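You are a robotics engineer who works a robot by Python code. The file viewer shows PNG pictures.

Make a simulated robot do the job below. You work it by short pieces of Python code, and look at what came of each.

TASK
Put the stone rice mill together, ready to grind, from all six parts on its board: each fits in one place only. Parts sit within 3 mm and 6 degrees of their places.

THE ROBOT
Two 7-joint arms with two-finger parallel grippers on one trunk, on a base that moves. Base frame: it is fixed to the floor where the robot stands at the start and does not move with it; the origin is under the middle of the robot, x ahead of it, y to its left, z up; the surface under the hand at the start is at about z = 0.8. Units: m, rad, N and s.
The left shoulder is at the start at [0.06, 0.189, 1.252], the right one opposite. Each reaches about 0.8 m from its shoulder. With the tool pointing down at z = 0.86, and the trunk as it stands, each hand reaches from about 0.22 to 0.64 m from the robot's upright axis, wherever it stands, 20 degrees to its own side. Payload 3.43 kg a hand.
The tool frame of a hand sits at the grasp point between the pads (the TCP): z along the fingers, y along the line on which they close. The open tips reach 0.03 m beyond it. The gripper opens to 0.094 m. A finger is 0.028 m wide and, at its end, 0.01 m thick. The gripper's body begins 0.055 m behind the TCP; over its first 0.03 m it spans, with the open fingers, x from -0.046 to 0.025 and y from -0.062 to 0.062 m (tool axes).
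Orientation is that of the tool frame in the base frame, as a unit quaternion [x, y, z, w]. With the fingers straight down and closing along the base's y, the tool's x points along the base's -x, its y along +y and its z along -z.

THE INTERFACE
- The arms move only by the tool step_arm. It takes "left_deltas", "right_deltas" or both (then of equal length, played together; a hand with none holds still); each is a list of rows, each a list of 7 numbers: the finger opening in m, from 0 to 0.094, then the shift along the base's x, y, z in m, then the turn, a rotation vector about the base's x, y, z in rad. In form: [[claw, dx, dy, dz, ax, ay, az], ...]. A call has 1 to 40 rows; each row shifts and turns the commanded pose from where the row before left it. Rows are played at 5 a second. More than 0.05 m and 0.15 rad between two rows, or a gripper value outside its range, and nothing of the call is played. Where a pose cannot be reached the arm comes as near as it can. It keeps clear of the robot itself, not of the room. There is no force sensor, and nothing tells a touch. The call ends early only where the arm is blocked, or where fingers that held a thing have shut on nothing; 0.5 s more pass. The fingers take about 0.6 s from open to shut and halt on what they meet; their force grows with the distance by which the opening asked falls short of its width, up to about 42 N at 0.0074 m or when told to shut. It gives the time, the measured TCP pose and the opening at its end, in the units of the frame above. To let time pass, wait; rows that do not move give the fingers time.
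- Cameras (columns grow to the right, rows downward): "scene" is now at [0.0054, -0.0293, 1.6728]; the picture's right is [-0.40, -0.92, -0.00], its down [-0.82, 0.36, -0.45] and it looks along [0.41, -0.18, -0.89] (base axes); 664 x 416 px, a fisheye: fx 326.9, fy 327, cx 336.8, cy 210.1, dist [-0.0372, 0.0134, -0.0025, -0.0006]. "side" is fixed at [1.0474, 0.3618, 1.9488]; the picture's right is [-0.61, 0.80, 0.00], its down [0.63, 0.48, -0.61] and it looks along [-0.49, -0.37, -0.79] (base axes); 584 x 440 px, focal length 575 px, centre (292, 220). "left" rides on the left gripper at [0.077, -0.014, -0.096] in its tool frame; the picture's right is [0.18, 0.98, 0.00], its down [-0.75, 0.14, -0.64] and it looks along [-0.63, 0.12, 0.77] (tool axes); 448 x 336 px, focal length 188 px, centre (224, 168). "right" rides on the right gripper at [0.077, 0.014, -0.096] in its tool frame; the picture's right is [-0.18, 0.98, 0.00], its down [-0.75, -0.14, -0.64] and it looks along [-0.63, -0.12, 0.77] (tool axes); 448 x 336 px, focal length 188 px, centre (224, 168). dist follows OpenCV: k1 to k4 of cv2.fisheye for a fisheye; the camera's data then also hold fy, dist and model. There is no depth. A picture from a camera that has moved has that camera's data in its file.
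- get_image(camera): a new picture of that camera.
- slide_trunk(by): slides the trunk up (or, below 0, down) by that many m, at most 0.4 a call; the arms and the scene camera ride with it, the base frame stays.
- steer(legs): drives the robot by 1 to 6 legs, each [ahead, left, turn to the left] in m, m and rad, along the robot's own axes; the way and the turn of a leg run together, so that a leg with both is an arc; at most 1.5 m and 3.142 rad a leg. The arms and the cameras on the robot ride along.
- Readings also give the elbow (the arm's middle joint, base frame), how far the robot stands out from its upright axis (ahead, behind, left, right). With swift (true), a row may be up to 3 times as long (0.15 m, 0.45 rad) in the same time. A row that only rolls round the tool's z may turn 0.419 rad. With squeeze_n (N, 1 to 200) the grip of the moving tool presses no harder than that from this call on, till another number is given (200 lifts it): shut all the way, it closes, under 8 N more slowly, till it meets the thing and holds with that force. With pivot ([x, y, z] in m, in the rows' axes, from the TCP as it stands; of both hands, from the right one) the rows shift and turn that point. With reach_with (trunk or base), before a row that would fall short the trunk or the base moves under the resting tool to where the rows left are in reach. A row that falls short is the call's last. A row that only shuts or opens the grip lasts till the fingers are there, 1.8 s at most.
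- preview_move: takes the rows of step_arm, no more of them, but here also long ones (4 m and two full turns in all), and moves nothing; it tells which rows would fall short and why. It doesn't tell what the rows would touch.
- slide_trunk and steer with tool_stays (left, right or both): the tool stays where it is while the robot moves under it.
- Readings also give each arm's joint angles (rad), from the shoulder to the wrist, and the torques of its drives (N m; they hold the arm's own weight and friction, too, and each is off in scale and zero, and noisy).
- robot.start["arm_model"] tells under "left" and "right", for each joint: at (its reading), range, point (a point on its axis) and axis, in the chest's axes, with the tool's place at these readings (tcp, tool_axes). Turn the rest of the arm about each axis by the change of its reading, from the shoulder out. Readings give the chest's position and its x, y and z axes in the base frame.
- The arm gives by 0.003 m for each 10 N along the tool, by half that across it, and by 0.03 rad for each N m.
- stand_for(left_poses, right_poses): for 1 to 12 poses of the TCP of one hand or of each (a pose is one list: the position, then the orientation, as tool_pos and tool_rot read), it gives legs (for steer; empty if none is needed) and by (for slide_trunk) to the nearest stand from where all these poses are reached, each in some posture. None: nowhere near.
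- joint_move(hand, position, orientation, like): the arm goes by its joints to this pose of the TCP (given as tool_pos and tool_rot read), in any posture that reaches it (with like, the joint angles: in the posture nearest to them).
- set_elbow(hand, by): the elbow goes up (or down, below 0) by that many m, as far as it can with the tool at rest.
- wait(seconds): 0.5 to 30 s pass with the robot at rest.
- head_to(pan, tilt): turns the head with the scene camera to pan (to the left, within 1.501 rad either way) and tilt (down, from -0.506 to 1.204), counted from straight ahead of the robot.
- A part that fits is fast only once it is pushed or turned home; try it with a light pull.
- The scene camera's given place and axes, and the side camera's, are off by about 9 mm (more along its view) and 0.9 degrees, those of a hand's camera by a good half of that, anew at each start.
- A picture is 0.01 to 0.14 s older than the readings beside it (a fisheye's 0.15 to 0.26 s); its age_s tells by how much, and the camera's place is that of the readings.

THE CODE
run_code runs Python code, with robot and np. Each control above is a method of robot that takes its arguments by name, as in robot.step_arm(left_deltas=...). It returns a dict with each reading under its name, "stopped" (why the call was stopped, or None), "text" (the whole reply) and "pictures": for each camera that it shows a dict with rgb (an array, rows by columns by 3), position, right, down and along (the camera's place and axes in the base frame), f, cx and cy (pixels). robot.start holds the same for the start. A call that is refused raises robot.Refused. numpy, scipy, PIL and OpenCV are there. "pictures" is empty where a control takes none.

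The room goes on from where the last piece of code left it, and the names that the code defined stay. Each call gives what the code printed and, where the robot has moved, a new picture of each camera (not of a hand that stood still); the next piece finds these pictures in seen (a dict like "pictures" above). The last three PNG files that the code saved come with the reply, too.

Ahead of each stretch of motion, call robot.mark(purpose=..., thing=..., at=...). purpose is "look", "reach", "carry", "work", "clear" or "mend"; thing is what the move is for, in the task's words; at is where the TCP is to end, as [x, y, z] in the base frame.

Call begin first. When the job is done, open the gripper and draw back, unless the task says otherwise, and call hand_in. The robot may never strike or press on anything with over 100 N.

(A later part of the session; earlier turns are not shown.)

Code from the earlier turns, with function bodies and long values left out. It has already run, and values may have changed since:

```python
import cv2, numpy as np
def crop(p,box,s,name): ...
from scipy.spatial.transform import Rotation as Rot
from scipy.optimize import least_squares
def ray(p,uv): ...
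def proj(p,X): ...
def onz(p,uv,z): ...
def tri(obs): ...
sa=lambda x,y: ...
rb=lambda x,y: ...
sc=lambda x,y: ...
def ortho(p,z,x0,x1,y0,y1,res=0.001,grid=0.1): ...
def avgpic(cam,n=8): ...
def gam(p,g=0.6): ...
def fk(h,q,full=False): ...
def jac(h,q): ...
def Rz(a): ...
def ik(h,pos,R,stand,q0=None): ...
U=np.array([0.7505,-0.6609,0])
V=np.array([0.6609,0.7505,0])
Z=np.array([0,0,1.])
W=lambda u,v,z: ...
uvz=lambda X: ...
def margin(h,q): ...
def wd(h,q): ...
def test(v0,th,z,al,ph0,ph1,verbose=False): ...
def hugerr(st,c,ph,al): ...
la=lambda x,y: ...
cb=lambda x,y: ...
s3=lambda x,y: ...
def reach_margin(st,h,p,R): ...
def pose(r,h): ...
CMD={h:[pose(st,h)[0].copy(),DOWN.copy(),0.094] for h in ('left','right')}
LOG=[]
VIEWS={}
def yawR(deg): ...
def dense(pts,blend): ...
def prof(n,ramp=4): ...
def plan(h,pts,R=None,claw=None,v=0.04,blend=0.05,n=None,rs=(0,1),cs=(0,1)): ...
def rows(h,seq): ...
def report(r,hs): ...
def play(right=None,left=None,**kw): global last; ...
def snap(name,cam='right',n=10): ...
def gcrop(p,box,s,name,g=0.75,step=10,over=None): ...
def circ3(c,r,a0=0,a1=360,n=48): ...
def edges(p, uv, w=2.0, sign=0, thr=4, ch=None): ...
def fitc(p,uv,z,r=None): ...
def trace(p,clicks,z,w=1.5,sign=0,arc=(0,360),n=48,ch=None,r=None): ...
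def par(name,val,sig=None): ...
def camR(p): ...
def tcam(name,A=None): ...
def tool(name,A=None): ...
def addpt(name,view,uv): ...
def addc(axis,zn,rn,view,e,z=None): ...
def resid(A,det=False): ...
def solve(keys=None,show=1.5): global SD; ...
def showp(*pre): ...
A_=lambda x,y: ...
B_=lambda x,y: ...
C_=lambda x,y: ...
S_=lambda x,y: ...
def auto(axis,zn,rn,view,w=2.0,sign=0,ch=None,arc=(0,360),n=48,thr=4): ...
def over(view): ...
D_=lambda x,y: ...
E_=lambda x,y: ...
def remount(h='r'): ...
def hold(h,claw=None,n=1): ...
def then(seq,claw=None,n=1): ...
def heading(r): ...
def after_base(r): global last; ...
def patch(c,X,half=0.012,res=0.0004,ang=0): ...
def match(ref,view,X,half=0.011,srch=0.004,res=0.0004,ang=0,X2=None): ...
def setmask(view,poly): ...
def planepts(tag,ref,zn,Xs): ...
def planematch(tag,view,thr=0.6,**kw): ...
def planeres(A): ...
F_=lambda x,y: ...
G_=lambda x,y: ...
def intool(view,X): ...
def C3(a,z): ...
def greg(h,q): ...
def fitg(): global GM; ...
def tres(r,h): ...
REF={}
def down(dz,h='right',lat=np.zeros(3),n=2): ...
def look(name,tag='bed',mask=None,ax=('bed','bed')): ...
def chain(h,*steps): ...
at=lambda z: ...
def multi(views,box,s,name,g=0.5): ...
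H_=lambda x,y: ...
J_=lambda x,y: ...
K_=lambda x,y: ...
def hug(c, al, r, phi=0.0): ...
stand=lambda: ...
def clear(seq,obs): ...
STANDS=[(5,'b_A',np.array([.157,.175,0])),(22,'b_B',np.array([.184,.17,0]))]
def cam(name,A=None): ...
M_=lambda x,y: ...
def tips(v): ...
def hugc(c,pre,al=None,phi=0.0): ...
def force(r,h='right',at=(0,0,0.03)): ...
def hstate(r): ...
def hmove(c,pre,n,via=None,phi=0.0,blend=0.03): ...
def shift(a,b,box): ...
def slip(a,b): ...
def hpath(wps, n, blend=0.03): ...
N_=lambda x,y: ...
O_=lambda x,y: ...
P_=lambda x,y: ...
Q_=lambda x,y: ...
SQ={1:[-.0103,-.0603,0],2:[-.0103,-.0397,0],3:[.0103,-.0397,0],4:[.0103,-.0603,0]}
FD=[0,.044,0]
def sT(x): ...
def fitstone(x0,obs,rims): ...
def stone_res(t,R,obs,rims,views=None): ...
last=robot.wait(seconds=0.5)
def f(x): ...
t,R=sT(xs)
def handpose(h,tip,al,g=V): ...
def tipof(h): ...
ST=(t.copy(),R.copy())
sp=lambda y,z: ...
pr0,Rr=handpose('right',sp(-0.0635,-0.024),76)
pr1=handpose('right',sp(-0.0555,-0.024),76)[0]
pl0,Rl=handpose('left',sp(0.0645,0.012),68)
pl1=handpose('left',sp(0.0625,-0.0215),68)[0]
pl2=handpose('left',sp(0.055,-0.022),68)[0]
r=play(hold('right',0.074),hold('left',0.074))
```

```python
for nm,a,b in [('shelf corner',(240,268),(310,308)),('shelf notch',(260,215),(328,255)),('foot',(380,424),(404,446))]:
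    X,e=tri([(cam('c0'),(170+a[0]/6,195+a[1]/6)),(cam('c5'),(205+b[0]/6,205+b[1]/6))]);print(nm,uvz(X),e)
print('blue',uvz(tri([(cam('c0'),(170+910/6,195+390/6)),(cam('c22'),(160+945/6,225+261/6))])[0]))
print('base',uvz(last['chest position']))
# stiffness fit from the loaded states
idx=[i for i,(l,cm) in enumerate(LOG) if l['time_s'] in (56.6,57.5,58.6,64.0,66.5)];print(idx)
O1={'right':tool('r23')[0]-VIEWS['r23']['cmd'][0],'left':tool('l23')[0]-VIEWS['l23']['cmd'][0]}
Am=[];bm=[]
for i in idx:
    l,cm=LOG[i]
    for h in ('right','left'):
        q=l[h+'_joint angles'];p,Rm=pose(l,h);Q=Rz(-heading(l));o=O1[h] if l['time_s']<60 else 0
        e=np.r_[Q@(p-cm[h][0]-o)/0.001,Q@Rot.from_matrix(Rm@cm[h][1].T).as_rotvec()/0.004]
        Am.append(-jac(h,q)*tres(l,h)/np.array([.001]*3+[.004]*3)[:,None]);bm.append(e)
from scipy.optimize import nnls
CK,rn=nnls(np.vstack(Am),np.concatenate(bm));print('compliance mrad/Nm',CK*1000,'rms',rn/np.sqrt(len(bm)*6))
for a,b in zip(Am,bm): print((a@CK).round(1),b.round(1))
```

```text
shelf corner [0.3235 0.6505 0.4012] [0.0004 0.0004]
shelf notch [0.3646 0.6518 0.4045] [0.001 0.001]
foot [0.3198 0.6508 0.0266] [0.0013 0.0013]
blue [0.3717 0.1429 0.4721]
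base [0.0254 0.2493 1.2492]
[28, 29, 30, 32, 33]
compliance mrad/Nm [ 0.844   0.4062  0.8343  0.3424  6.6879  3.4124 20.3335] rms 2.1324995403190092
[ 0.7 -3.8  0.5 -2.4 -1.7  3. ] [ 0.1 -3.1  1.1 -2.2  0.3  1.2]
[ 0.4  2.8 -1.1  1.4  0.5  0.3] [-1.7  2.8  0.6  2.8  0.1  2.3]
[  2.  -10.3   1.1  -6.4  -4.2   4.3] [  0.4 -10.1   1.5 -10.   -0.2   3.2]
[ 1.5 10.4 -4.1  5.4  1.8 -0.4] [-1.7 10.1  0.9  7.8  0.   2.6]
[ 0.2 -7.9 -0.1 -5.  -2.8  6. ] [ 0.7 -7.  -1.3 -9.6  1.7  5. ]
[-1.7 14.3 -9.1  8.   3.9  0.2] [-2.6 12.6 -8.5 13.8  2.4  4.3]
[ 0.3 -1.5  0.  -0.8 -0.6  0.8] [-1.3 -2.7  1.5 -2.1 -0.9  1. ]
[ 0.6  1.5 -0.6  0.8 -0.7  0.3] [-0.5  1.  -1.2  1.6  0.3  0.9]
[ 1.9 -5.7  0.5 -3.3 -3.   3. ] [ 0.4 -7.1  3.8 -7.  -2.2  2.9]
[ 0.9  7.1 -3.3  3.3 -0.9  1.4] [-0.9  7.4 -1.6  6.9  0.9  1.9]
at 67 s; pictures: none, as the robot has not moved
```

```python
def track(h,q,pos,Rm,stn):
    x,y,th,z=stn;pc=Rz(th).T@(np.array(pos)-[x,y,z]);Rc=Rz(th).T@Rm;q=np.array(q,float)
    for i in range(200):
        T,A=fk(h,q);e=np.r_[pc-T,Rot.from_matrix(Rc@A.T).as_rotvec()]
        if np.linalg.norm(e)<1e-5:break
        dq=np.linalg.pinv(jac(h,q))@e;q+=dq*min(1,0.05/np.abs(dq).max())
    return q
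def loadm(h,q,Fs_,th,w=12.5):
    T,A,pp,a=fk(h,q,True);F=Rz(-th)@(Fs_*(-V if h=='right' else V)-w*Z);rr=A@[-.014,0,.03]
    tau=-np.cross(a,T+rr-pp)@F+greg(h,q)@GM
    e=np.r_[A@(np.array([.00015,.00015,.0003])*(A.T@F)),0.038*np.cross(rr,F)];return tau,np.linalg.pinv(jac(h,q))@e
th=heading(last)
for nm,i,Fv in (('ok',30,34),('trip',31,39)):
    for h in ('right','left'):
        tau,dq=loadm(h,LOG[i][0][h+'_joint angles'],Fv,th);print(nm,h,tau.round(1),dq.round(3))
for u0,v0,zz in [(0.12,0.31,1.25)]:
  b=W(u0,v0,0);stn=(b[0],b[1],th,zz)
  for al in (70,62,55):
    print('stand',u0,v0,zz,'al',al)
    for h,sg in (('right',-1),('left',1)):
        q=last[h+'_joint angles']
        for c in (W(.46,.09,.865),W(.47,.2,.91),W(.5,.33,.94),W(.528,.462,.94),W(.528,.462,.895)):
            q=track(h,q,*handpose(h,c+sg*0.0584*V,al),stn);tau,dq=loadm(h,q,32,th);print('  ',h,q.round(2),tau.round(1),np.abs(dq).max().round(3))
```

```text
ok right [-12.1 -13.1  -4.4   4.4   2.6   6.1   0. ] [-0.009  0.002 -0.003  0.009 -0.061 -0.041  0.061]
ok left [-12.1 -33.4 -25.8 -16.1   3.6  -4.8  -0. ] [-0.006  0.02  -0.018 -0.011 -0.075  0.033  0.071]
trip right [-14.5 -15.3  -8.4   0.8   3.2   5.2   0. ] [-0.011  0.011 -0.016  0.015 -0.095 -0.037  0.097]
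trip left [-14.5 -29.2 -24.1 -14.9   4.   -3.4  -0. ] [-0.008  0.019 -0.021 -0.001 -0.108  0.019  0.106]
stand 0.12 0.31 1.25 al 70
   right [ 0.59  0.64  0.94  1.38  0.68  0.47 -2.81] [-9.  -9.4 -1.6  6.8  1.2  7.8  0. ] 0.042
   right [ 0.26  0.38  1.04  1.55  0.95  0.42 -2.74] [ -9.3 -11.9  -7.2   1.9   1.3   7.6   0. ] 0.041
   right [-0.17  0.38  0.91  1.59  1.06  0.4  -2.42] [-10.2 -17.6 -14.9  -5.7   2.1   6.2   0. ] 0.048
   right [-0.49  0.65  0.61  1.48  0.95  0.38 -1.96] [-11.1 -24.2 -20.3 -11.4   2.8   3.2   0. ] 0.085
   right [-0.49  0.75  0.69  1.35  1.06  0.35 -2.08] [-11.1 -25.2 -20.6 -11.2   2.5   4.    0. ] 0.077
   left [-0.75  0.71  0.93  1.15  1.2   0.27 -1.98] [ -9.  -27.7 -24.2 -14.3   2.    3.3  -0. ] 0.08
   left [-0.48  0.35  1.16  1.33  1.17  0.34 -2.23] [ -9.4 -21.1 -20.  -10.5   2.2   5.   -0. ] 0.053
   left [-0.06  0.28  1.09  1.46  0.89  0.45 -2.35] [-10.3 -15.8 -13.5  -4.2   2.6   5.8  -0. ] 0.049
   left [ 0.31  0.43  0.95  1.35  0.6   0.61 -2.42] [-11.2 -13.6  -8.3   0.9   3.1   6.2  -0. ] 0.04
   left [ 0.31  0.56  0.99  1.25  0.66  0.56 -2.48] [-11.2 -13.7  -7.3   1.4   2.7   6.5  -0. ] 0.038
stand 0.12 0.31 1.25 al 62
   right [ 0.66  0.74  0.9   1.3   0.68  0.63 -2.86] [-9.  -9.2 -0.6  7.4  1.3  7.9  0. ] 0.036
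   right [ 0.35  0.46  1.03  1.5   0.98  0.56 -2.86] [ -9.3 -11.2  -5.5   3.4   1.2   7.9   0. ] 0.036
   right [-0.08  0.39  0.99  1.52  1.21  0.53 -2.64] [-10.2 -16.6 -13.4  -4.2   2.    7.2   0. ] 0.034
   right [-0.42  0.59  0.8   1.38  1.24  0.47 -2.3 ] [-11.1 -23.  -19.6 -10.3   2.8   5.4   0. ] 0.053
   right [-0.42  0.7   0.86  1.25  1.33  0.46 -2.4 ] [-11.1 -24.  -19.6 -10.1   2.5   6.    0. ] 0.046
   left [-0.69  0.61  1.21  0.96  1.48  0.38 -2.3 ] [ -9.  -26.2 -23.4 -13.6   2.2   5.5  -0. ] 0.045
   left [-0.39  0.29  1.34  1.2   1.35  0.46 -2.46] [ -9.4 -19.6 -18.7  -9.3   2.3   6.4  -0. ] 0.036
   left [ 0.03  0.25  1.22  1.33  0.99  0.59 -2.51] [-10.3 -14.6 -12.   -2.9   2.7   6.6  -0. ] 0.034
   left [ 0.38  0.45  1.05  1.19  0.67  0.77 -2.52] [-11.2 -13.   -7.2   1.6   3.3   6.7  -0. ] 0.03
   left [ 0.38  0.6   1.07  1.09  0.71  0.72 -2.58] [-11.2 -12.9  -6.1   2.1   2.9   6.9  -0. ] 0.032
stand 0.12 0.31 1.25 al 55
   right [ 0.71  0.84  0.85  1.22  0.67  0.78 -2.89] [-9.  -9.1  0.1  7.7  1.4  7.8  0. ] 0.031
   right [ 0.42  0.54  1.    1.45  0.98  0.69 -2.92] [ -9.3 -10.8  -4.2   4.4   1.1   7.8   0. ] 0.031
   right [-0.    0.43  1.01  1.48  1.28  0.64 -2.77] [-10.2 -15.9 -12.   -2.8   1.7   7.5   0. ] 0.031
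   right [-0.36  0.58  0.88  1.33  1.41  0.57 -2.51] [-11.1 -22.2 -18.6  -9.3   2.6   6.5   0. ] 0.036
   right [-0.36  0.71  0.93  1.2   1.48  0.57 -2.59] [-11.1 -23.1 -18.4  -9.    2.2   6.9   0. ] 0.03
   left [-0.64  0.6   1.35  0.84  1.64  0.48 -2.5 ] [ -9.  -25.  -22.2 -12.8   2.2   6.4  -0. ] 0.032
   left [-0.32  0.29  1.45  1.11  1.44  0.58 -2.61] [ -9.4 -18.4 -17.3  -8.1   2.2   6.9  -0. ] 0.03
   left [ 0.1   0.27  1.3   1.22  1.04  0.72 -2.61] [-10.3 -13.7 -10.7  -1.8   2.7   6.9  -0. ] 0.028
   left [ 0.44  0.5   1.11  1.06  0.72  0.91 -2.59] [-11.2 -12.7  -6.2   2.1   3.3   6.8  -0. ] 0.026
   left [ 0.44  0.65  1.11  0.96  0.75  0.87 -2.63] [-11.2 -12.4  -5.    2.6   3.    7.   -0. ] 0.028
at 67 s; pictures: none, as the robot has not moved
```

```python
pr0,Rr=handpose('right',sp(-0.067,-0.027),68);pl0,Rl=handpose('left',sp(0.066,-0.013),68)
robot.mark(purpose='mend',thing='runner stone',at=[float(a) for a in pr0])
r=play(plan('right',[pr0],Rr,0.094,n=3,cs=(0,.3)),plan('left',[handpose('left',sp(0.062,-0.021),68)[0],pl0],Rl,0.094,n=3,cs=(0,.3),blend=0.003));hstate(r)
before={h:pose(r,h) for h in CMD}
th0=heading(last);th=np.radians(-36)-th0;dxy=(Rz(-th0)@(W(0.105,0.29,0)-np.array(last['chest position'])))[:2]
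M=np.array([[np.sin(th),-(1-np.cos(th))],[1-np.cos(th),np.sin(th)]])/th;leg=np.linalg.solve(M,dxy);print(leg,th)
r=robot.steer(legs=[[float(leg[0]),float(leg[1]),float(th)]],tool_stays='both');last=r;print(r['text']);report(r,CMD)
LOG.append(({k:v for k,v in r.items() if k!='pictures'},{h:list(CMD[h]) for h in CMD}))
snap('r31');snap('l31','left');snap('s31','side',3);snap('c31','scene',3);print('tray',shift('s0','s31',(272,283,305,306)))
t,R=ST
for v,box,sc_,nm in [('r31',(140,60,350,220),6.5,'b.png'),('l31',(100,20,320,220),6,'c.png')]:
    c=cam(v);gcrop(c,box,sc_,nm,over=[proj(c,circ3([0,0,-.001],.0735)@R.T+t),proj(c,np.array(list(SQ.values())+[FD])@R.T+t),proj(c,[W(0.396,0.1533,0.832),W(0.475,0.181,0.832)])])
```

```text
t 67.5 stopped None chest [0.184, 0.17, 1.2492]
right pos [ 0.3496 -0.2983  0.885 ] -cmd mm [0.3 0.7 0.9] rot mrad [-1.1 -4.9 -1.6] gap 0.0939 
  q [0.346, 0.819, 0.768, 1.223, 0.709, 0.578, -2.555] tau [0.53, -13.73, -8.5, -1.79, 0.24, 0.37, -0.06]
left pos [ 0.4699 -0.1617  0.8681] -cmd mm [1.3 1.  0.1] rot mrad [-1.5  2.   1.8] gap 0.0936 
  q [-0.438, 0.881, 0.824, 1.038, 1.019, 0.412, -2.086] tau [0.82, -13.05, -9.26, -2.13, 0.13, 0.34, -0.01]
right force on tool (u,v,z) [-0.4 -0.6  0.8]
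   tip [0.4597 0.0314 0.8625] tip-cmd mm [-0.1  0.8  0.9] pitch 67.9 rot-cmd [ 2. -4. -2.]
left force on tool (u,v,z) [0.7 0.6 0.4]
   tip [0.4596 0.1649 0.8456] tip-cmd mm [0.3 1.5 0.1] pitch 67.9 rot-cmd [-2.  0.  2.]
[0.0812 0.0368] 0.08772690413454165
time_s: 70.4
left_tool_pos: [0.4677, -0.1621, 0.8684]
left_tool_rot: [0.894, 0.404, -0.176, 0.078]
left_finger_gap: 0.0936
left_joint angles: [-0.7, 0.745, 1.021, 1.028, 1.225, 0.339, -2.131]
left_joint torques: [0.55, -13.54, -8.82, -2.3, 0.23, 0.36, -0.09]
left_elbow: [0.4898, 0.016, 1.3017]
right_tool_pos: [0.3491, -0.2985, 0.885]
right_tool_rot: [-0.405, 0.895, 0.077, 0.172]
right_finger_gap: 0.0939
right_joint angles: [0.66, 0.628, 0.977, 1.372, 0.735, 0.485, -2.848]
right_joint torques: [0.52, -12.12, -8.02, -0.3, 0.04, 0.43, -0.05]
right_elbow: [0.2767, -0.2793, 1.3384]
trunk travel left (down, up): [-0.822, 0.168]
robot x, y, heading: [0.2648, 0.1505, -0.63]
stands out: [0.411, 0.243, 0.279, 0.454]
chest position: [0.2695, 0.1475, 1.2501]
chest axes: [[0.8082, -0.5889, -0.0017], [0.5889, 0.8082, 0.0016], [0.0004, -0.0023, 1.0]]
head pan, tilt: [-0.414, 1.1]
t 70.4 stopped None chest [0.2695, 0.1475, 1.2501]
left pos [ 0.4677 -0.1621  0.8684] -cmd mm [-0.9  0.6  0.4] rot mrad [-0.9  4.4 -0.5] gap 0.0936 
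  q [-0.7, 0.745, 1.021, 1.028, 1.225, 0.339, -2.131] tau [0.55, -13.54, -8.82, -2.3, 0.23, 0.36, -0.09]
right pos [ 0.3491 -0.2985  0.885 ] -cmd mm [-0.2  0.5  0.9] rot mrad [-4.7  2.1  0.8] gap 0.0939 
  q [0.66, 0.628, 0.977, 1.372, 0.735, 0.485, -2.848] tau [0.52, -12.12, -8.02, -0.3, 0.04, 0.43, -0.05]
r31 cam in read tool [ 0.0764  0.0143 -0.0966] in cmd tool [ 0.0753  0.0148 -0.0977]
l31 cam in read tool [ 0.0771 -0.0126 -0.0966] in cmd tool [ 0.0771 -0.0135 -0.0966]
tray [-0.31  0.68  0.94]
at 70 s; pictures: scene, right, left, side, b.png, c.png
```

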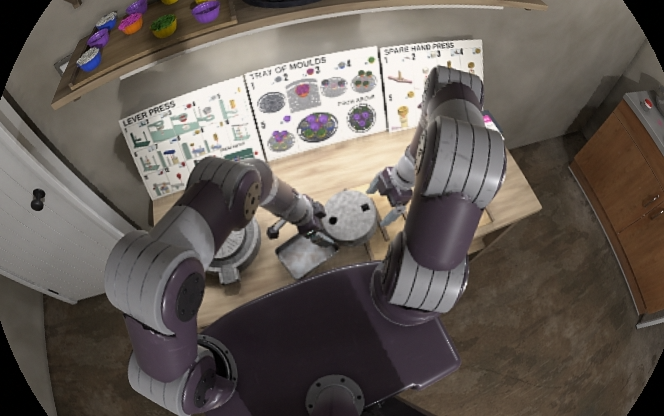

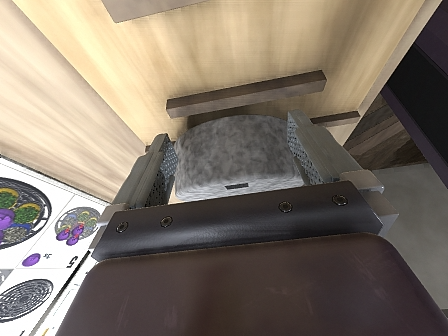

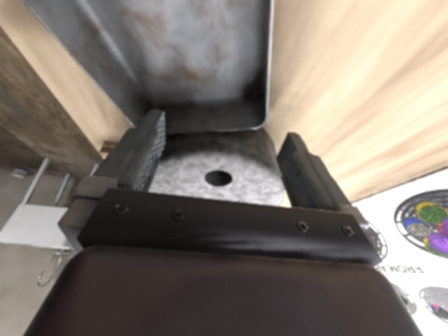

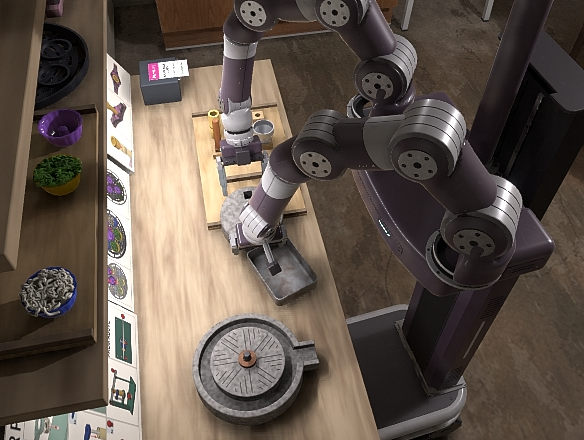

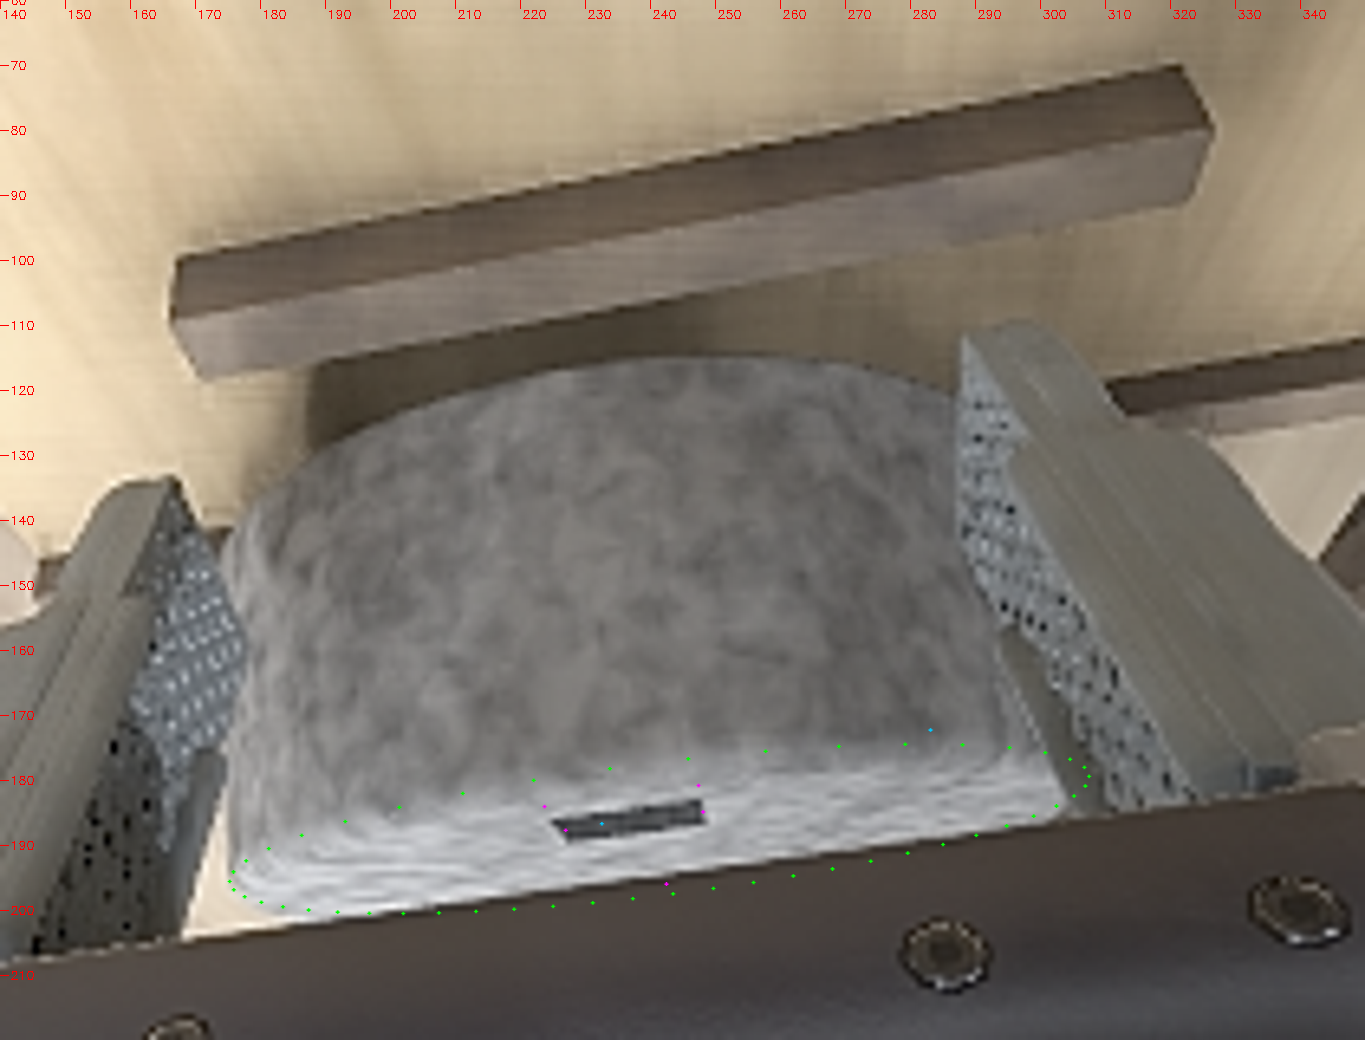

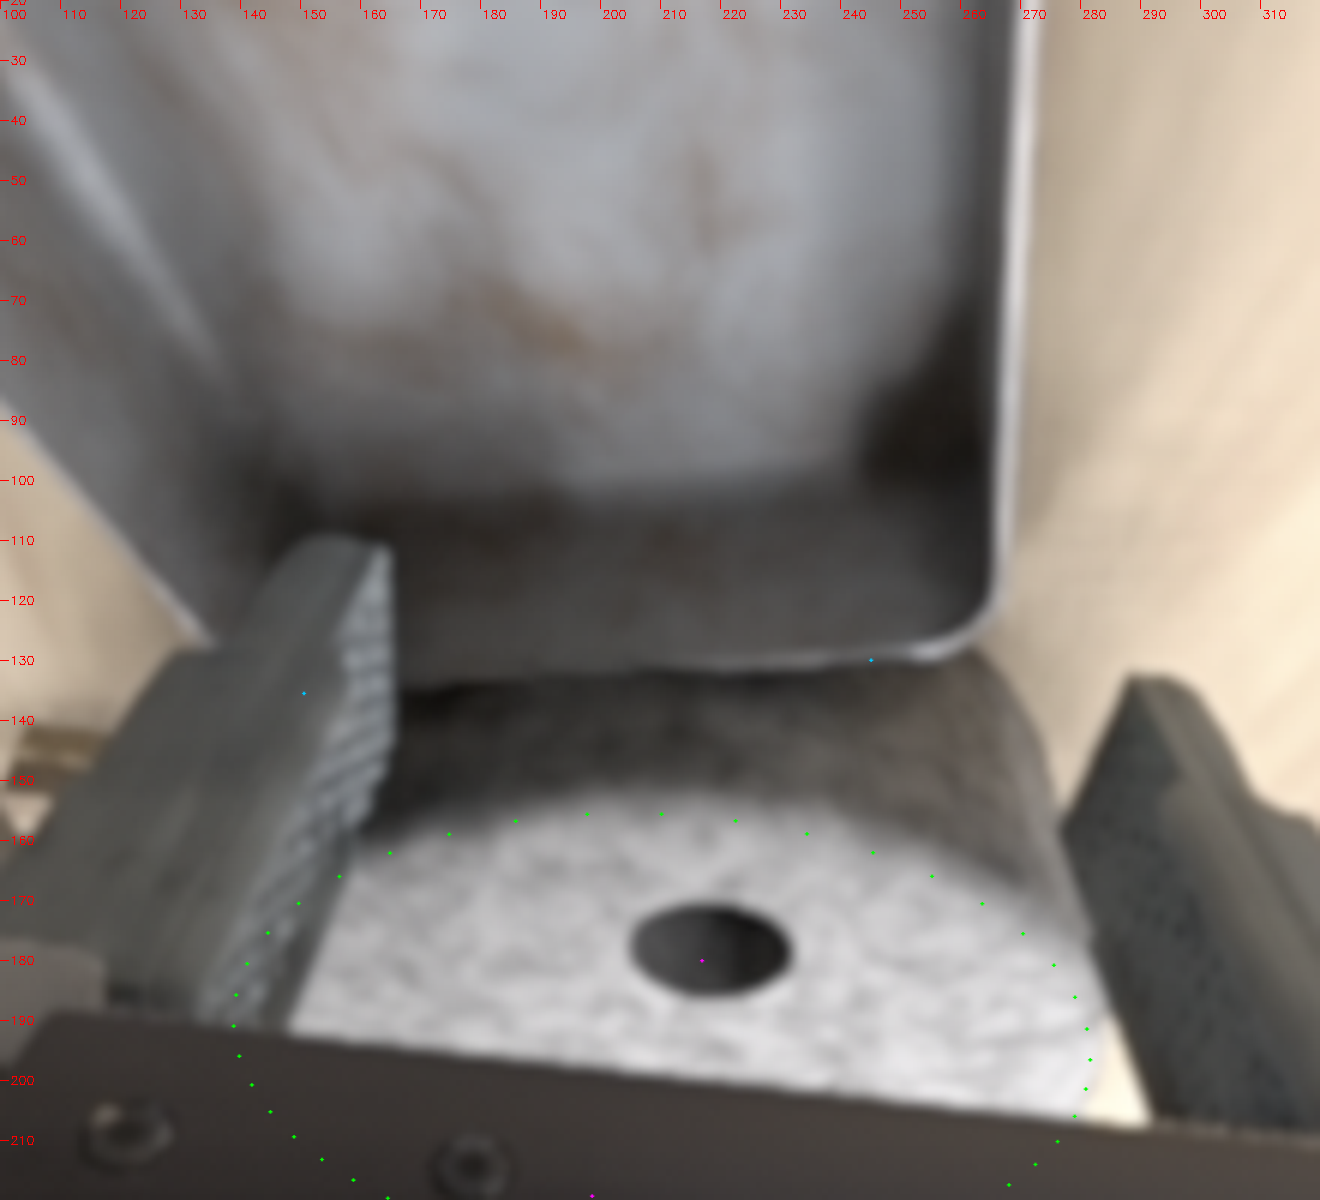

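```python
STANDS.append((31,'b_C',np.array([.268,.148,0])));par('b_C',np.zeros(3),[.002,.002,.004])
obs=[('r31',SQ[1],N_(704,797),.3),('r31',SQ[2],N_(709,823),.3),('r31',SQ[3],N_(568,844),.3),('r31',SQ[4],N_(548,820),.3),('l31',FD,O_(712,952),.4)]
t,R=ST
s=least_squares(lambda x:np.r_[stone_res(t+x[:3],Rot.from_rotvec(x[3:]).as_matrix()@R,obs,[]),x[2]/0.001,x[3:]/[.01,.01,.02]],np.zeros(6),x_scale=1e-3);print(uvz(s.x[:3]),uvz(s.x[3:]),s.fun.round(1))
ST=(t+s.x[:3],Rot.from_rotvec(s.x[3:]).as_matrix()@R)
n_=ST[1][:,2];g_=np.cross(n_,U);g_/=np.linalg.norm(g_);sp=lambda y,z:ST[0]+y*g_+z*n_
for v,h in (('r31','right'),('l31','left')):
    p,Rm=pose(last,h);print(uvz(tool(v)[0]-CMD[h][0])*1000);CMD[h][0]=(tool(v)[0]*2+p)/3;REF[h]=tres(last,h)
cr,cl=sp(-0.058,-0.026),sp(0.058,-0.0195);gl=(cl-cr)/np.linalg.norm(cl-cr);print(uvz(cr),uvz(cl))
ALH={'right':72,'left':68}
def hp(h,tip): return handpose(h,tip,ALH[h])
PRE=0.0095
sr=chain('right',dict(pts=[hp('right',cr-0.003*gl)[0]],R=hp('right',cr)[1],n=2),dict(pts=[hp('right',cr+PRE*gl)[0]],n=4))
sl=chain('left',dict(pts=[hp('left',cl+0.003*gl)[0]],R=hp('left',cl)[1],n=2),dict(pts=[hp('left',cl-PRE*gl)[0]],n=4))
r=play(sr,sl);Fs=hstate(r)
if not r['stopped'] and 26<Fs['left']@V<38:
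    r=play(hold('right',0.06),hold('left',0.06),squeeze_n=18);Fs=hstate(r)
snap('r32');snap('l32','left');
```

```text
[0.0005 0.003  0.0003] [-0.003  -0.0069 -0.0099] [-0.8  0.9 -2.   0.1  0.9 -1.3  1.5 -0.1 -0.4  0.4  0.3 -0.7 -0.3 -0.5]
[0.0162 0.2702 1.4921]
[0.5483 0.7663 0.8006]
[0.46   0.0426 0.861 ] [0.46   0.1571 0.841 ]
t 72.0 stopped None chest [0.2691, 0.1477, 1.2496]
right pos [ 0.3589 -0.287   0.8844] -cmd mm [-5.8 -5.1  0.8] rot mrad [-25.8  13.4   6.9] gap 0.094 
  q [0.569, 0.56, 1.031, 1.415, 0.787, 0.363, -2.826] tau [-8.09, -7.38, -3.77, 2.39, 1.35, 4.99, 0.21]
left pos [ 0.4626 -0.1683  0.8631] -cmd mm [ 3.7  6.7 -2.1] rot mrad [ 13.8 -10.9   4.6] gap 0.0937 
  q [-0.726, 0.799, 0.949, 1.044, 1.173, 0.319, -2.054] tau [-9.88, -17.37, -16.06, -7.24, 1.41, 3.75, -0.05]
right force on tool (u,v,z) [ -8.7 -27.8   8.1]
   tip [0.4591 0.0437 0.8596] tip-cmd mm [-1.  -8.3  0.2] pitch 73.6 rot-cmd [-28.  -7.   7.]
left force on tool (u,v,z) [ 3.8 27.8  2.7]
   tip [0.4585 0.1556 0.8401] tip-cmd mm [-1.5  7.9 -2.6] pitch 69.0 rot-cmd [18.  1.  5.]
t 77.2 stopped None chest [0.2687, 0.1477, 1.2495]
right pos [ 0.3594 -0.2898  0.8876] -cmd mm [-5.3 -7.9  4. ] rot mrad [-32.1  18.8  16.9] gap 0.0904 
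  q [0.56, 0.56, 1.018, 1.426, 0.77, 0.358, -2.81] tau [-8.31, -6.58, -1.99, 3.69, 1.82, 5.48, 0.14]
left pos [ 0.4626 -0.168   0.8627] -cmd mm [ 3.7  7.  -2.5] rot mrad [19.6 -9.6 14.7] gap 0.0936 
  q [-0.726, 0.798, 0.955, 1.042, 1.183, 0.314, -2.053] tau [-10.19, -17.85, -16.39, -7.81, 1.17, 4.53, -0.24]
right force on tool (u,v,z) [ -8.7 -31.8  11.2]
   tip [0.4611 0.0417 0.8626] tip-cmd mm [  1.1 -10.3   3.2] pitch 74.1 rot-cmd [-37.  -7.  17.]
left force on tool (u,v,z) [ 6.  28.1 -0.7]
   tip [0.4584 0.1559 0.8396] tip-cmd mm [-1.6  8.2 -3. ] pitch 69.2 rot-cmd [21.  6. 15.]
r32 cam in read tool [ 0.0768  0.0146 -0.0953] in cmd tool [ 0.0812  0.0121 -0.1048]
l32 cam in read tool [ 0.0765 -0.0135 -0.096 ] in cmd tool [ 0.0823 -0.0165 -0.0981]
at 79 s; pictures: scene, right, left, side
```

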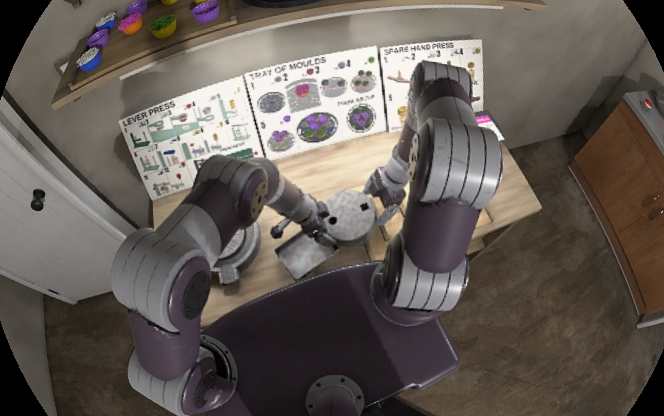

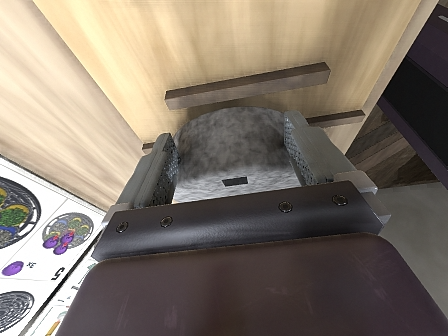

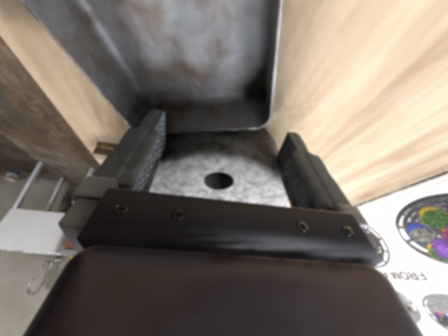

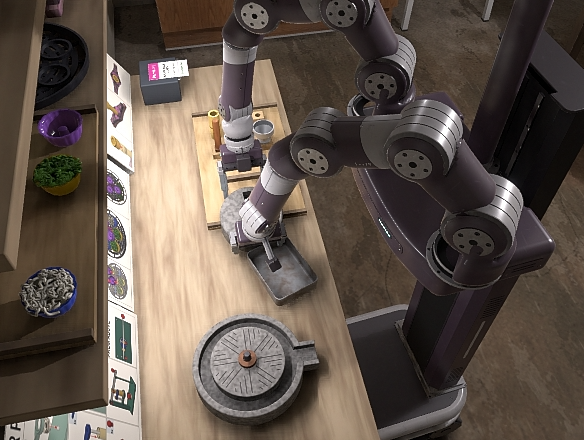

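```python
snap('r32');snap('l32','left')
last=robot.wait(seconds=1.0);report(last,CMD);hstate(last)
snap('r33');snap('l33','left')
def slip(a,b): print('slip px right',shift('r%d'%a,'r%d'%b,(205,122,272,158)),'sq',shift('r%d'%a,'r%d'%b,(212,170,258,188)),'left',shift('l%d'%a,'l%d'%b,(185,163,250,192)),'fingers',shift('r%d'%a,'r%d'%b,(135,140,170,190)),shift('l%d'%a,'l%d'%b,(285,140,320,190)))
slip(32,33)
multi(['r32','r33'],(150,95,310,215),4.6,'a.png');multi(['l32','l33'],(140,95,300,215),4.6,'b.png')
```

```text
r32 cam in read tool [ 0.0761  0.0146 -0.0959] in cmd tool [ 0.0804  0.0121 -0.1054]
l32 cam in read tool [ 0.0766 -0.0135 -0.0961] in cmd tool [ 0.0824 -0.0165 -0.0982]
t 84.4 stopped None chest [0.2687, 0.1475, 1.2495]
left pos [ 0.4629 -0.1678  0.8626] -cmd mm [ 4.   7.2 -2.6] rot mrad [ 18.6 -12.2  15.2] gap 0.0932 
  q [-0.726, 0.796, 0.955, 1.044, 1.182, 0.312, -2.051] tau [-11.76, -18.67, -17.43, -7.61, 1.16, 4.52, -0.33]
right pos [ 0.359  -0.2905  0.8875] -cmd mm [-5.7 -8.6  3.9] rot mrad [-25.3  19.7  14.1] gap 0.0863 
  q [0.565, 0.565, 1.009, 1.426, 0.757, 0.367, -2.796] tau [-9.02, -5.45, -0.67, 4.21, 1.79, 6.05, 0.14]
right force on tool (u,v,z) [ -8.2 -34.7  12.2]
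   tip [0.4612 0.041  0.8626] tip-cmd mm [  1.1 -11.    3.2] pitch 73.8 rot-cmd [-32.  -2.  14.]
left force on tool (u,v,z) [ 5.9 29.4 -1.2]
   tip [0.4586 0.1563 0.8395] tip-cmd mm [-1.4  8.6 -3.2] pitch 69.3 rot-cmd [22.  3. 15.]
r33 cam in read tool [ 0.0751  0.0139 -0.0969] in cmd tool [ 0.0806  0.0112 -0.1062]
l33 cam in read tool [ 0.0763 -0.0132 -0.0961] in cmd tool [ 0.0824 -0.0163 -0.0983]
slip px right [-0.09  0.25  0.98] sq [0.09 0.1  0.99] left [-0.02  0.13  1.  ] fingers [0.91 0.08 0.88] [-0.15  0.12  0.98]
at 86 s; pictures: scene, right, side, a.png, b.png
```

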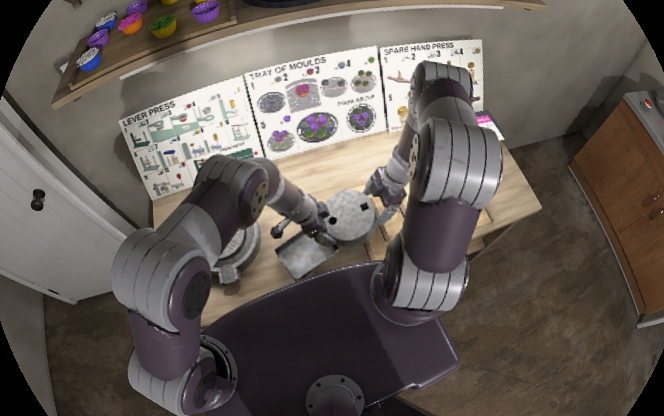

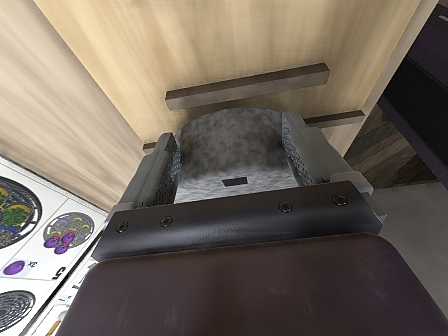

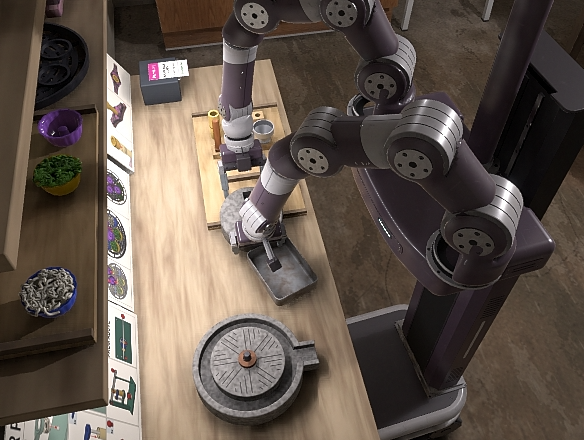

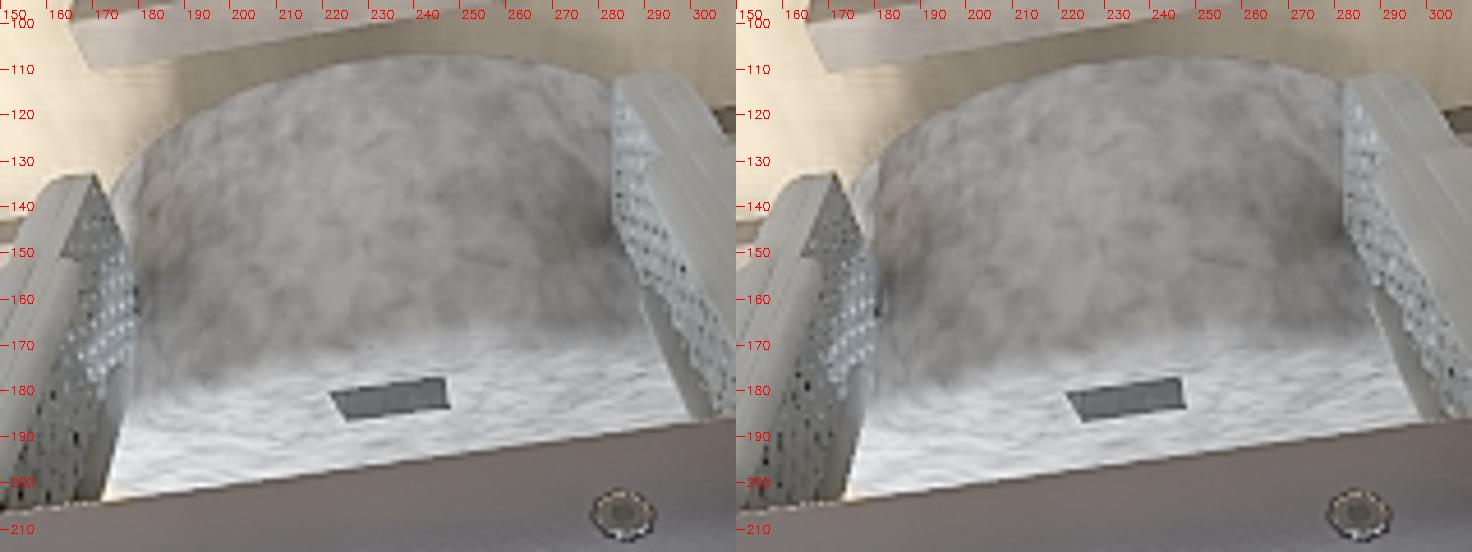

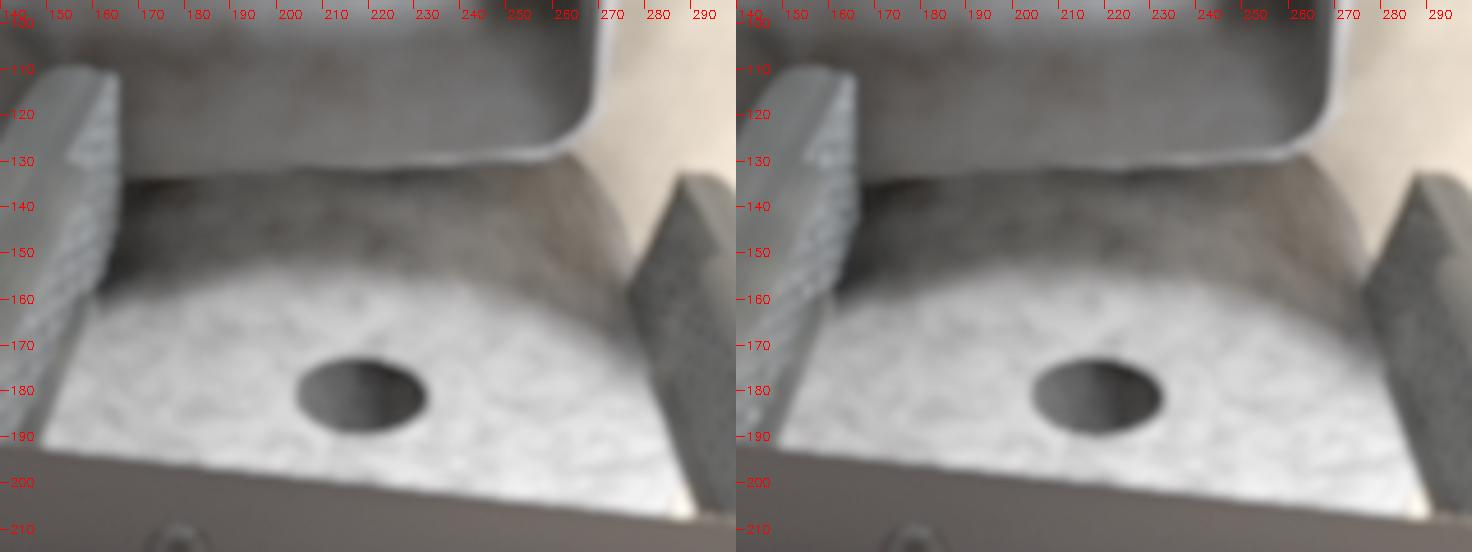

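```python
TS={h:[tipof(h).copy(),ALH[h]] for h in CMD}
def tseq(tr,tl,n,alr=None,all_=None,ramp=3):
    out={}
    for h,tp,al in (('right',tr,alr),('left',tl,all_)):
        t0,a0=TS[h];al=a0 if al is None else al
        out[h]=[handpose(h,t0+(tp-t0)*a,a0+(al-a0)*a)+(0.094,) for a in prof(n,ramp)];TS[h]=[np.array(tp),al]
    return out
def tplay(*parts,**kw):
    sr=sum([p['right'] for p in parts],[]);sl=sum([p['left'] for p in parts],[])
    pv=robot.preview_move(right_deltas=rows('right',sr),left_deltas=rows('left',sl))['text']
    assert pv.startswith('every'),pv
    r=play(sr,sl,**kw);return r,hstate(r)
a=tseq(TS['right'][0]+0.0012*gl-0.0007*U,TS['left'][0]-0.0012*gl+0.0007*U,2)
r,Fs=tplay(a,squeeze_n=200)
snap('r34',n=3);snap('l34','left',3)
D_TIP=np.linalg.norm(TS['left'][0]-TS['right'][0]);print(D_TIP,uvz(TS['right'][0]),uvz(TS['left'][0]))
```

```text
t 89.5 stopped None chest [0.2696, 0.1481, 1.2495]
right pos [ 0.3606 -0.2887  0.8872] -cmd mm [-4.3 -8.1  3.8] rot mrad [-25.1  15.9   9.1] gap 0.0942 
  q [0.564, 0.56, 1.019, 1.424, 0.771, 0.367, -2.806] tau [-7.24, -5.81, -0.99, 4.33, 1.14, 5.05, -0.02]
left pos [ 0.4633 -0.1687  0.8627] -cmd mm [ 4.7  7.6 -2.7] rot mrad [ 22.6 -19.1  19.4] gap 0.0942 
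  q [-0.733, 0.798, 0.948, 1.051, 1.176, 0.302, -2.037] tau [-10.99, -18.82, -18.37, -8.71, 1.17, 4.22, -0.48]
right force on tool (u,v,z) [ -4.2 -27.6  10.3]
   tip [0.4613 0.0435 0.8623] tip-cmd mm [ 2.  -9.7  3.2] pitch 73.7 rot-cmd [-29.  -5.   9.]
left force on tool (u,v,z) [ 4.1 30.3 -0.4]
   tip [0.4596 0.156  0.8394] tip-cmd mm [-1.1  9.5 -3.5] pitch 69.7 rot-cmd [30.  1. 19.]
r34 cam in read tool [ 0.0758  0.0137 -0.0956] in cmd tool [ 0.0804  0.0109 -0.1042]
l34 cam in read tool [ 0.0778 -0.0141 -0.0957] in cmd tool [ 0.0839 -0.0176 -0.0986]
0.09479326682539799 [0.4593 0.0532 0.8591] [0.4607 0.1466 0.8429]
at 90 s; pictures: scene, right, side
```

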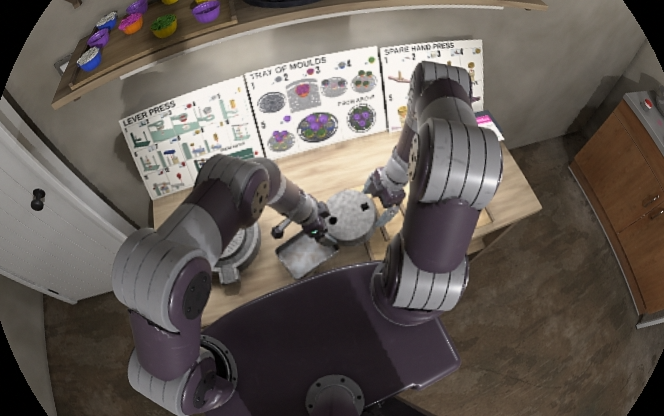

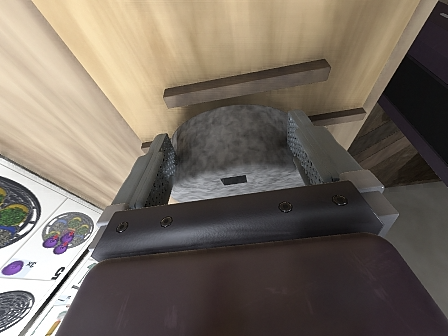

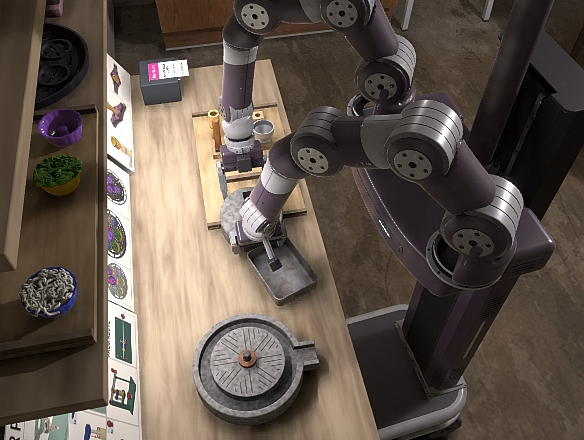

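```python
def tt(u,v,z,dz,D): return W(u-0.0007,v-D/2,z-dz/2),W(u+0.0007,v+D/2,z+dz/2)
r,Fs=tplay(tseq(*tt(0.46,0.088,0.867,0.007,0.0915),12,74,69))
snap('r35',n=3);snap('l35','left',3)
last=robot.wait(seconds=1.5);report(last,CMD);hstate(last)
snap('r36',n=3);snap('l36','left',3)
def slip(a,b): print('slip px right',shift('r%d'%a,'r%d'%b,(205,128,272,158)),'sq',shift('r%d'%a,'r%d'%b,(212,170,258,188)),'left',shift('l%d'%a,'l%d'%b,(185,163,250,192)),shift('l%d'%a,'l%d'%b,(185,130,250,160)))
slip(35,36)
multi(['r34','r35','r36'],(150,95,310,215),3.2,'a.png');multi(['l34','l35','l36'],(140,95,300,215),3.2,'b.png')
```

```text
t 92.4 stopped None chest [0.2706, 0.145, 1.2497]
right pos [ 0.353  -0.2971  0.8844] -cmd mm [-5.3 -9.  -4.1] rot mrad [-39.9  29.6  10.4] gap 0.0943 
  q [0.565, 0.553, 1.018, 1.443, 0.74, 0.307, -2.784] tau [-9.62, -11.65, -4.49, 4.64, 1.83, 7.64, 0.35]
left pos [ 0.4548 -0.1771  0.8865] -cmd mm [ 4.9  9.1 -7. ] rot mrad [ 36.  -26.6  20.8] gap 0.0943 
  q [-0.77, 0.778, 0.824, 1.178, 1.049, 0.288, -1.874] tau [-13.26, -24.15, -23.25, -11.56, 1.75, 4.23, -0.51]
right force on tool (u,v,z) [ -7.4 -35.2  -9.8]
   tip [0.4612 0.0308 0.8584] tip-cmd mm [  1.8 -11.5  -5.1] pitch 76.8 rot-cmd [-49.  -4.  10.]
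left force on tool (u,v,z) [  5.8  35.  -10.2]
   tip [0.4588 0.1449 0.8625] tip-cmd mm [-2.  11.1 -8. ] pitch 71.6 rot-cmd [45.  4. 21.]
r35 cam in read tool [ 0.0766  0.0153 -0.0966] in cmd tool [ 0.0828  0.0126 -0.0992]
l35 cam in read tool [ 0.0772 -0.0146 -0.0957] in cmd tool [ 0.0845 -0.0189 -0.0961]
t 93.9 stopped None chest [0.2707, 0.1451, 1.2497]
left pos [ 0.4548 -0.1768  0.8867] -cmd mm [ 4.9  9.4 -6.8] rot mrad [ 33.7 -25.5  22.7] gap 0.0943 
  q [-0.77, 0.777, 0.827, 1.178, 1.051, 0.288, -1.878] tau [-13.41, -24.3, -22.84, -11.45, 1.7, 4.26, -0.43]
right pos [ 0.3531 -0.2969  0.8843] -cmd mm [-5.2 -8.8 -4.2] rot mrad [-39.9  29.6  10.4] gap 0.0943 
  q [0.565, 0.553, 1.018, 1.442, 0.742, 0.307, -2.786] tau [-9.22, -10.93, -5.0, 4.15, 1.77, 7.69, 0.41]
right force on tool (u,v,z) [ -7.8 -35.2  -9.5]
   tip [0.4611 0.031  0.8583] tip-cmd mm [  1.8 -11.2  -5.2] pitch 76.8 rot-cmd [-49.  -4.  10.]
left force on tool (u,v,z) [  6.   34.7 -10.3]
   tip [0.4586 0.1451 0.8627] tip-cmd mm [-2.1 11.3 -7.8] pitch 71.4 rot-cmd [42.  3. 23.]
r36 cam in read tool [ 0.0767  0.0152 -0.0967] in cmd tool [ 0.0827  0.0126 -0.0991]
l36 cam in read tool [ 0.0772 -0.0144 -0.0959] in cmd tool [ 0.0848 -0.0191 -0.0963]
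slip px right [-0.01 -0.03  1.  ] sq [-0.01  0.    1.  ] left [-0.08 -0.    1.  ] [-0.01  0.01  0.99]
at 94 s; pictures: scene, right, left, side, a.png, b.png
```

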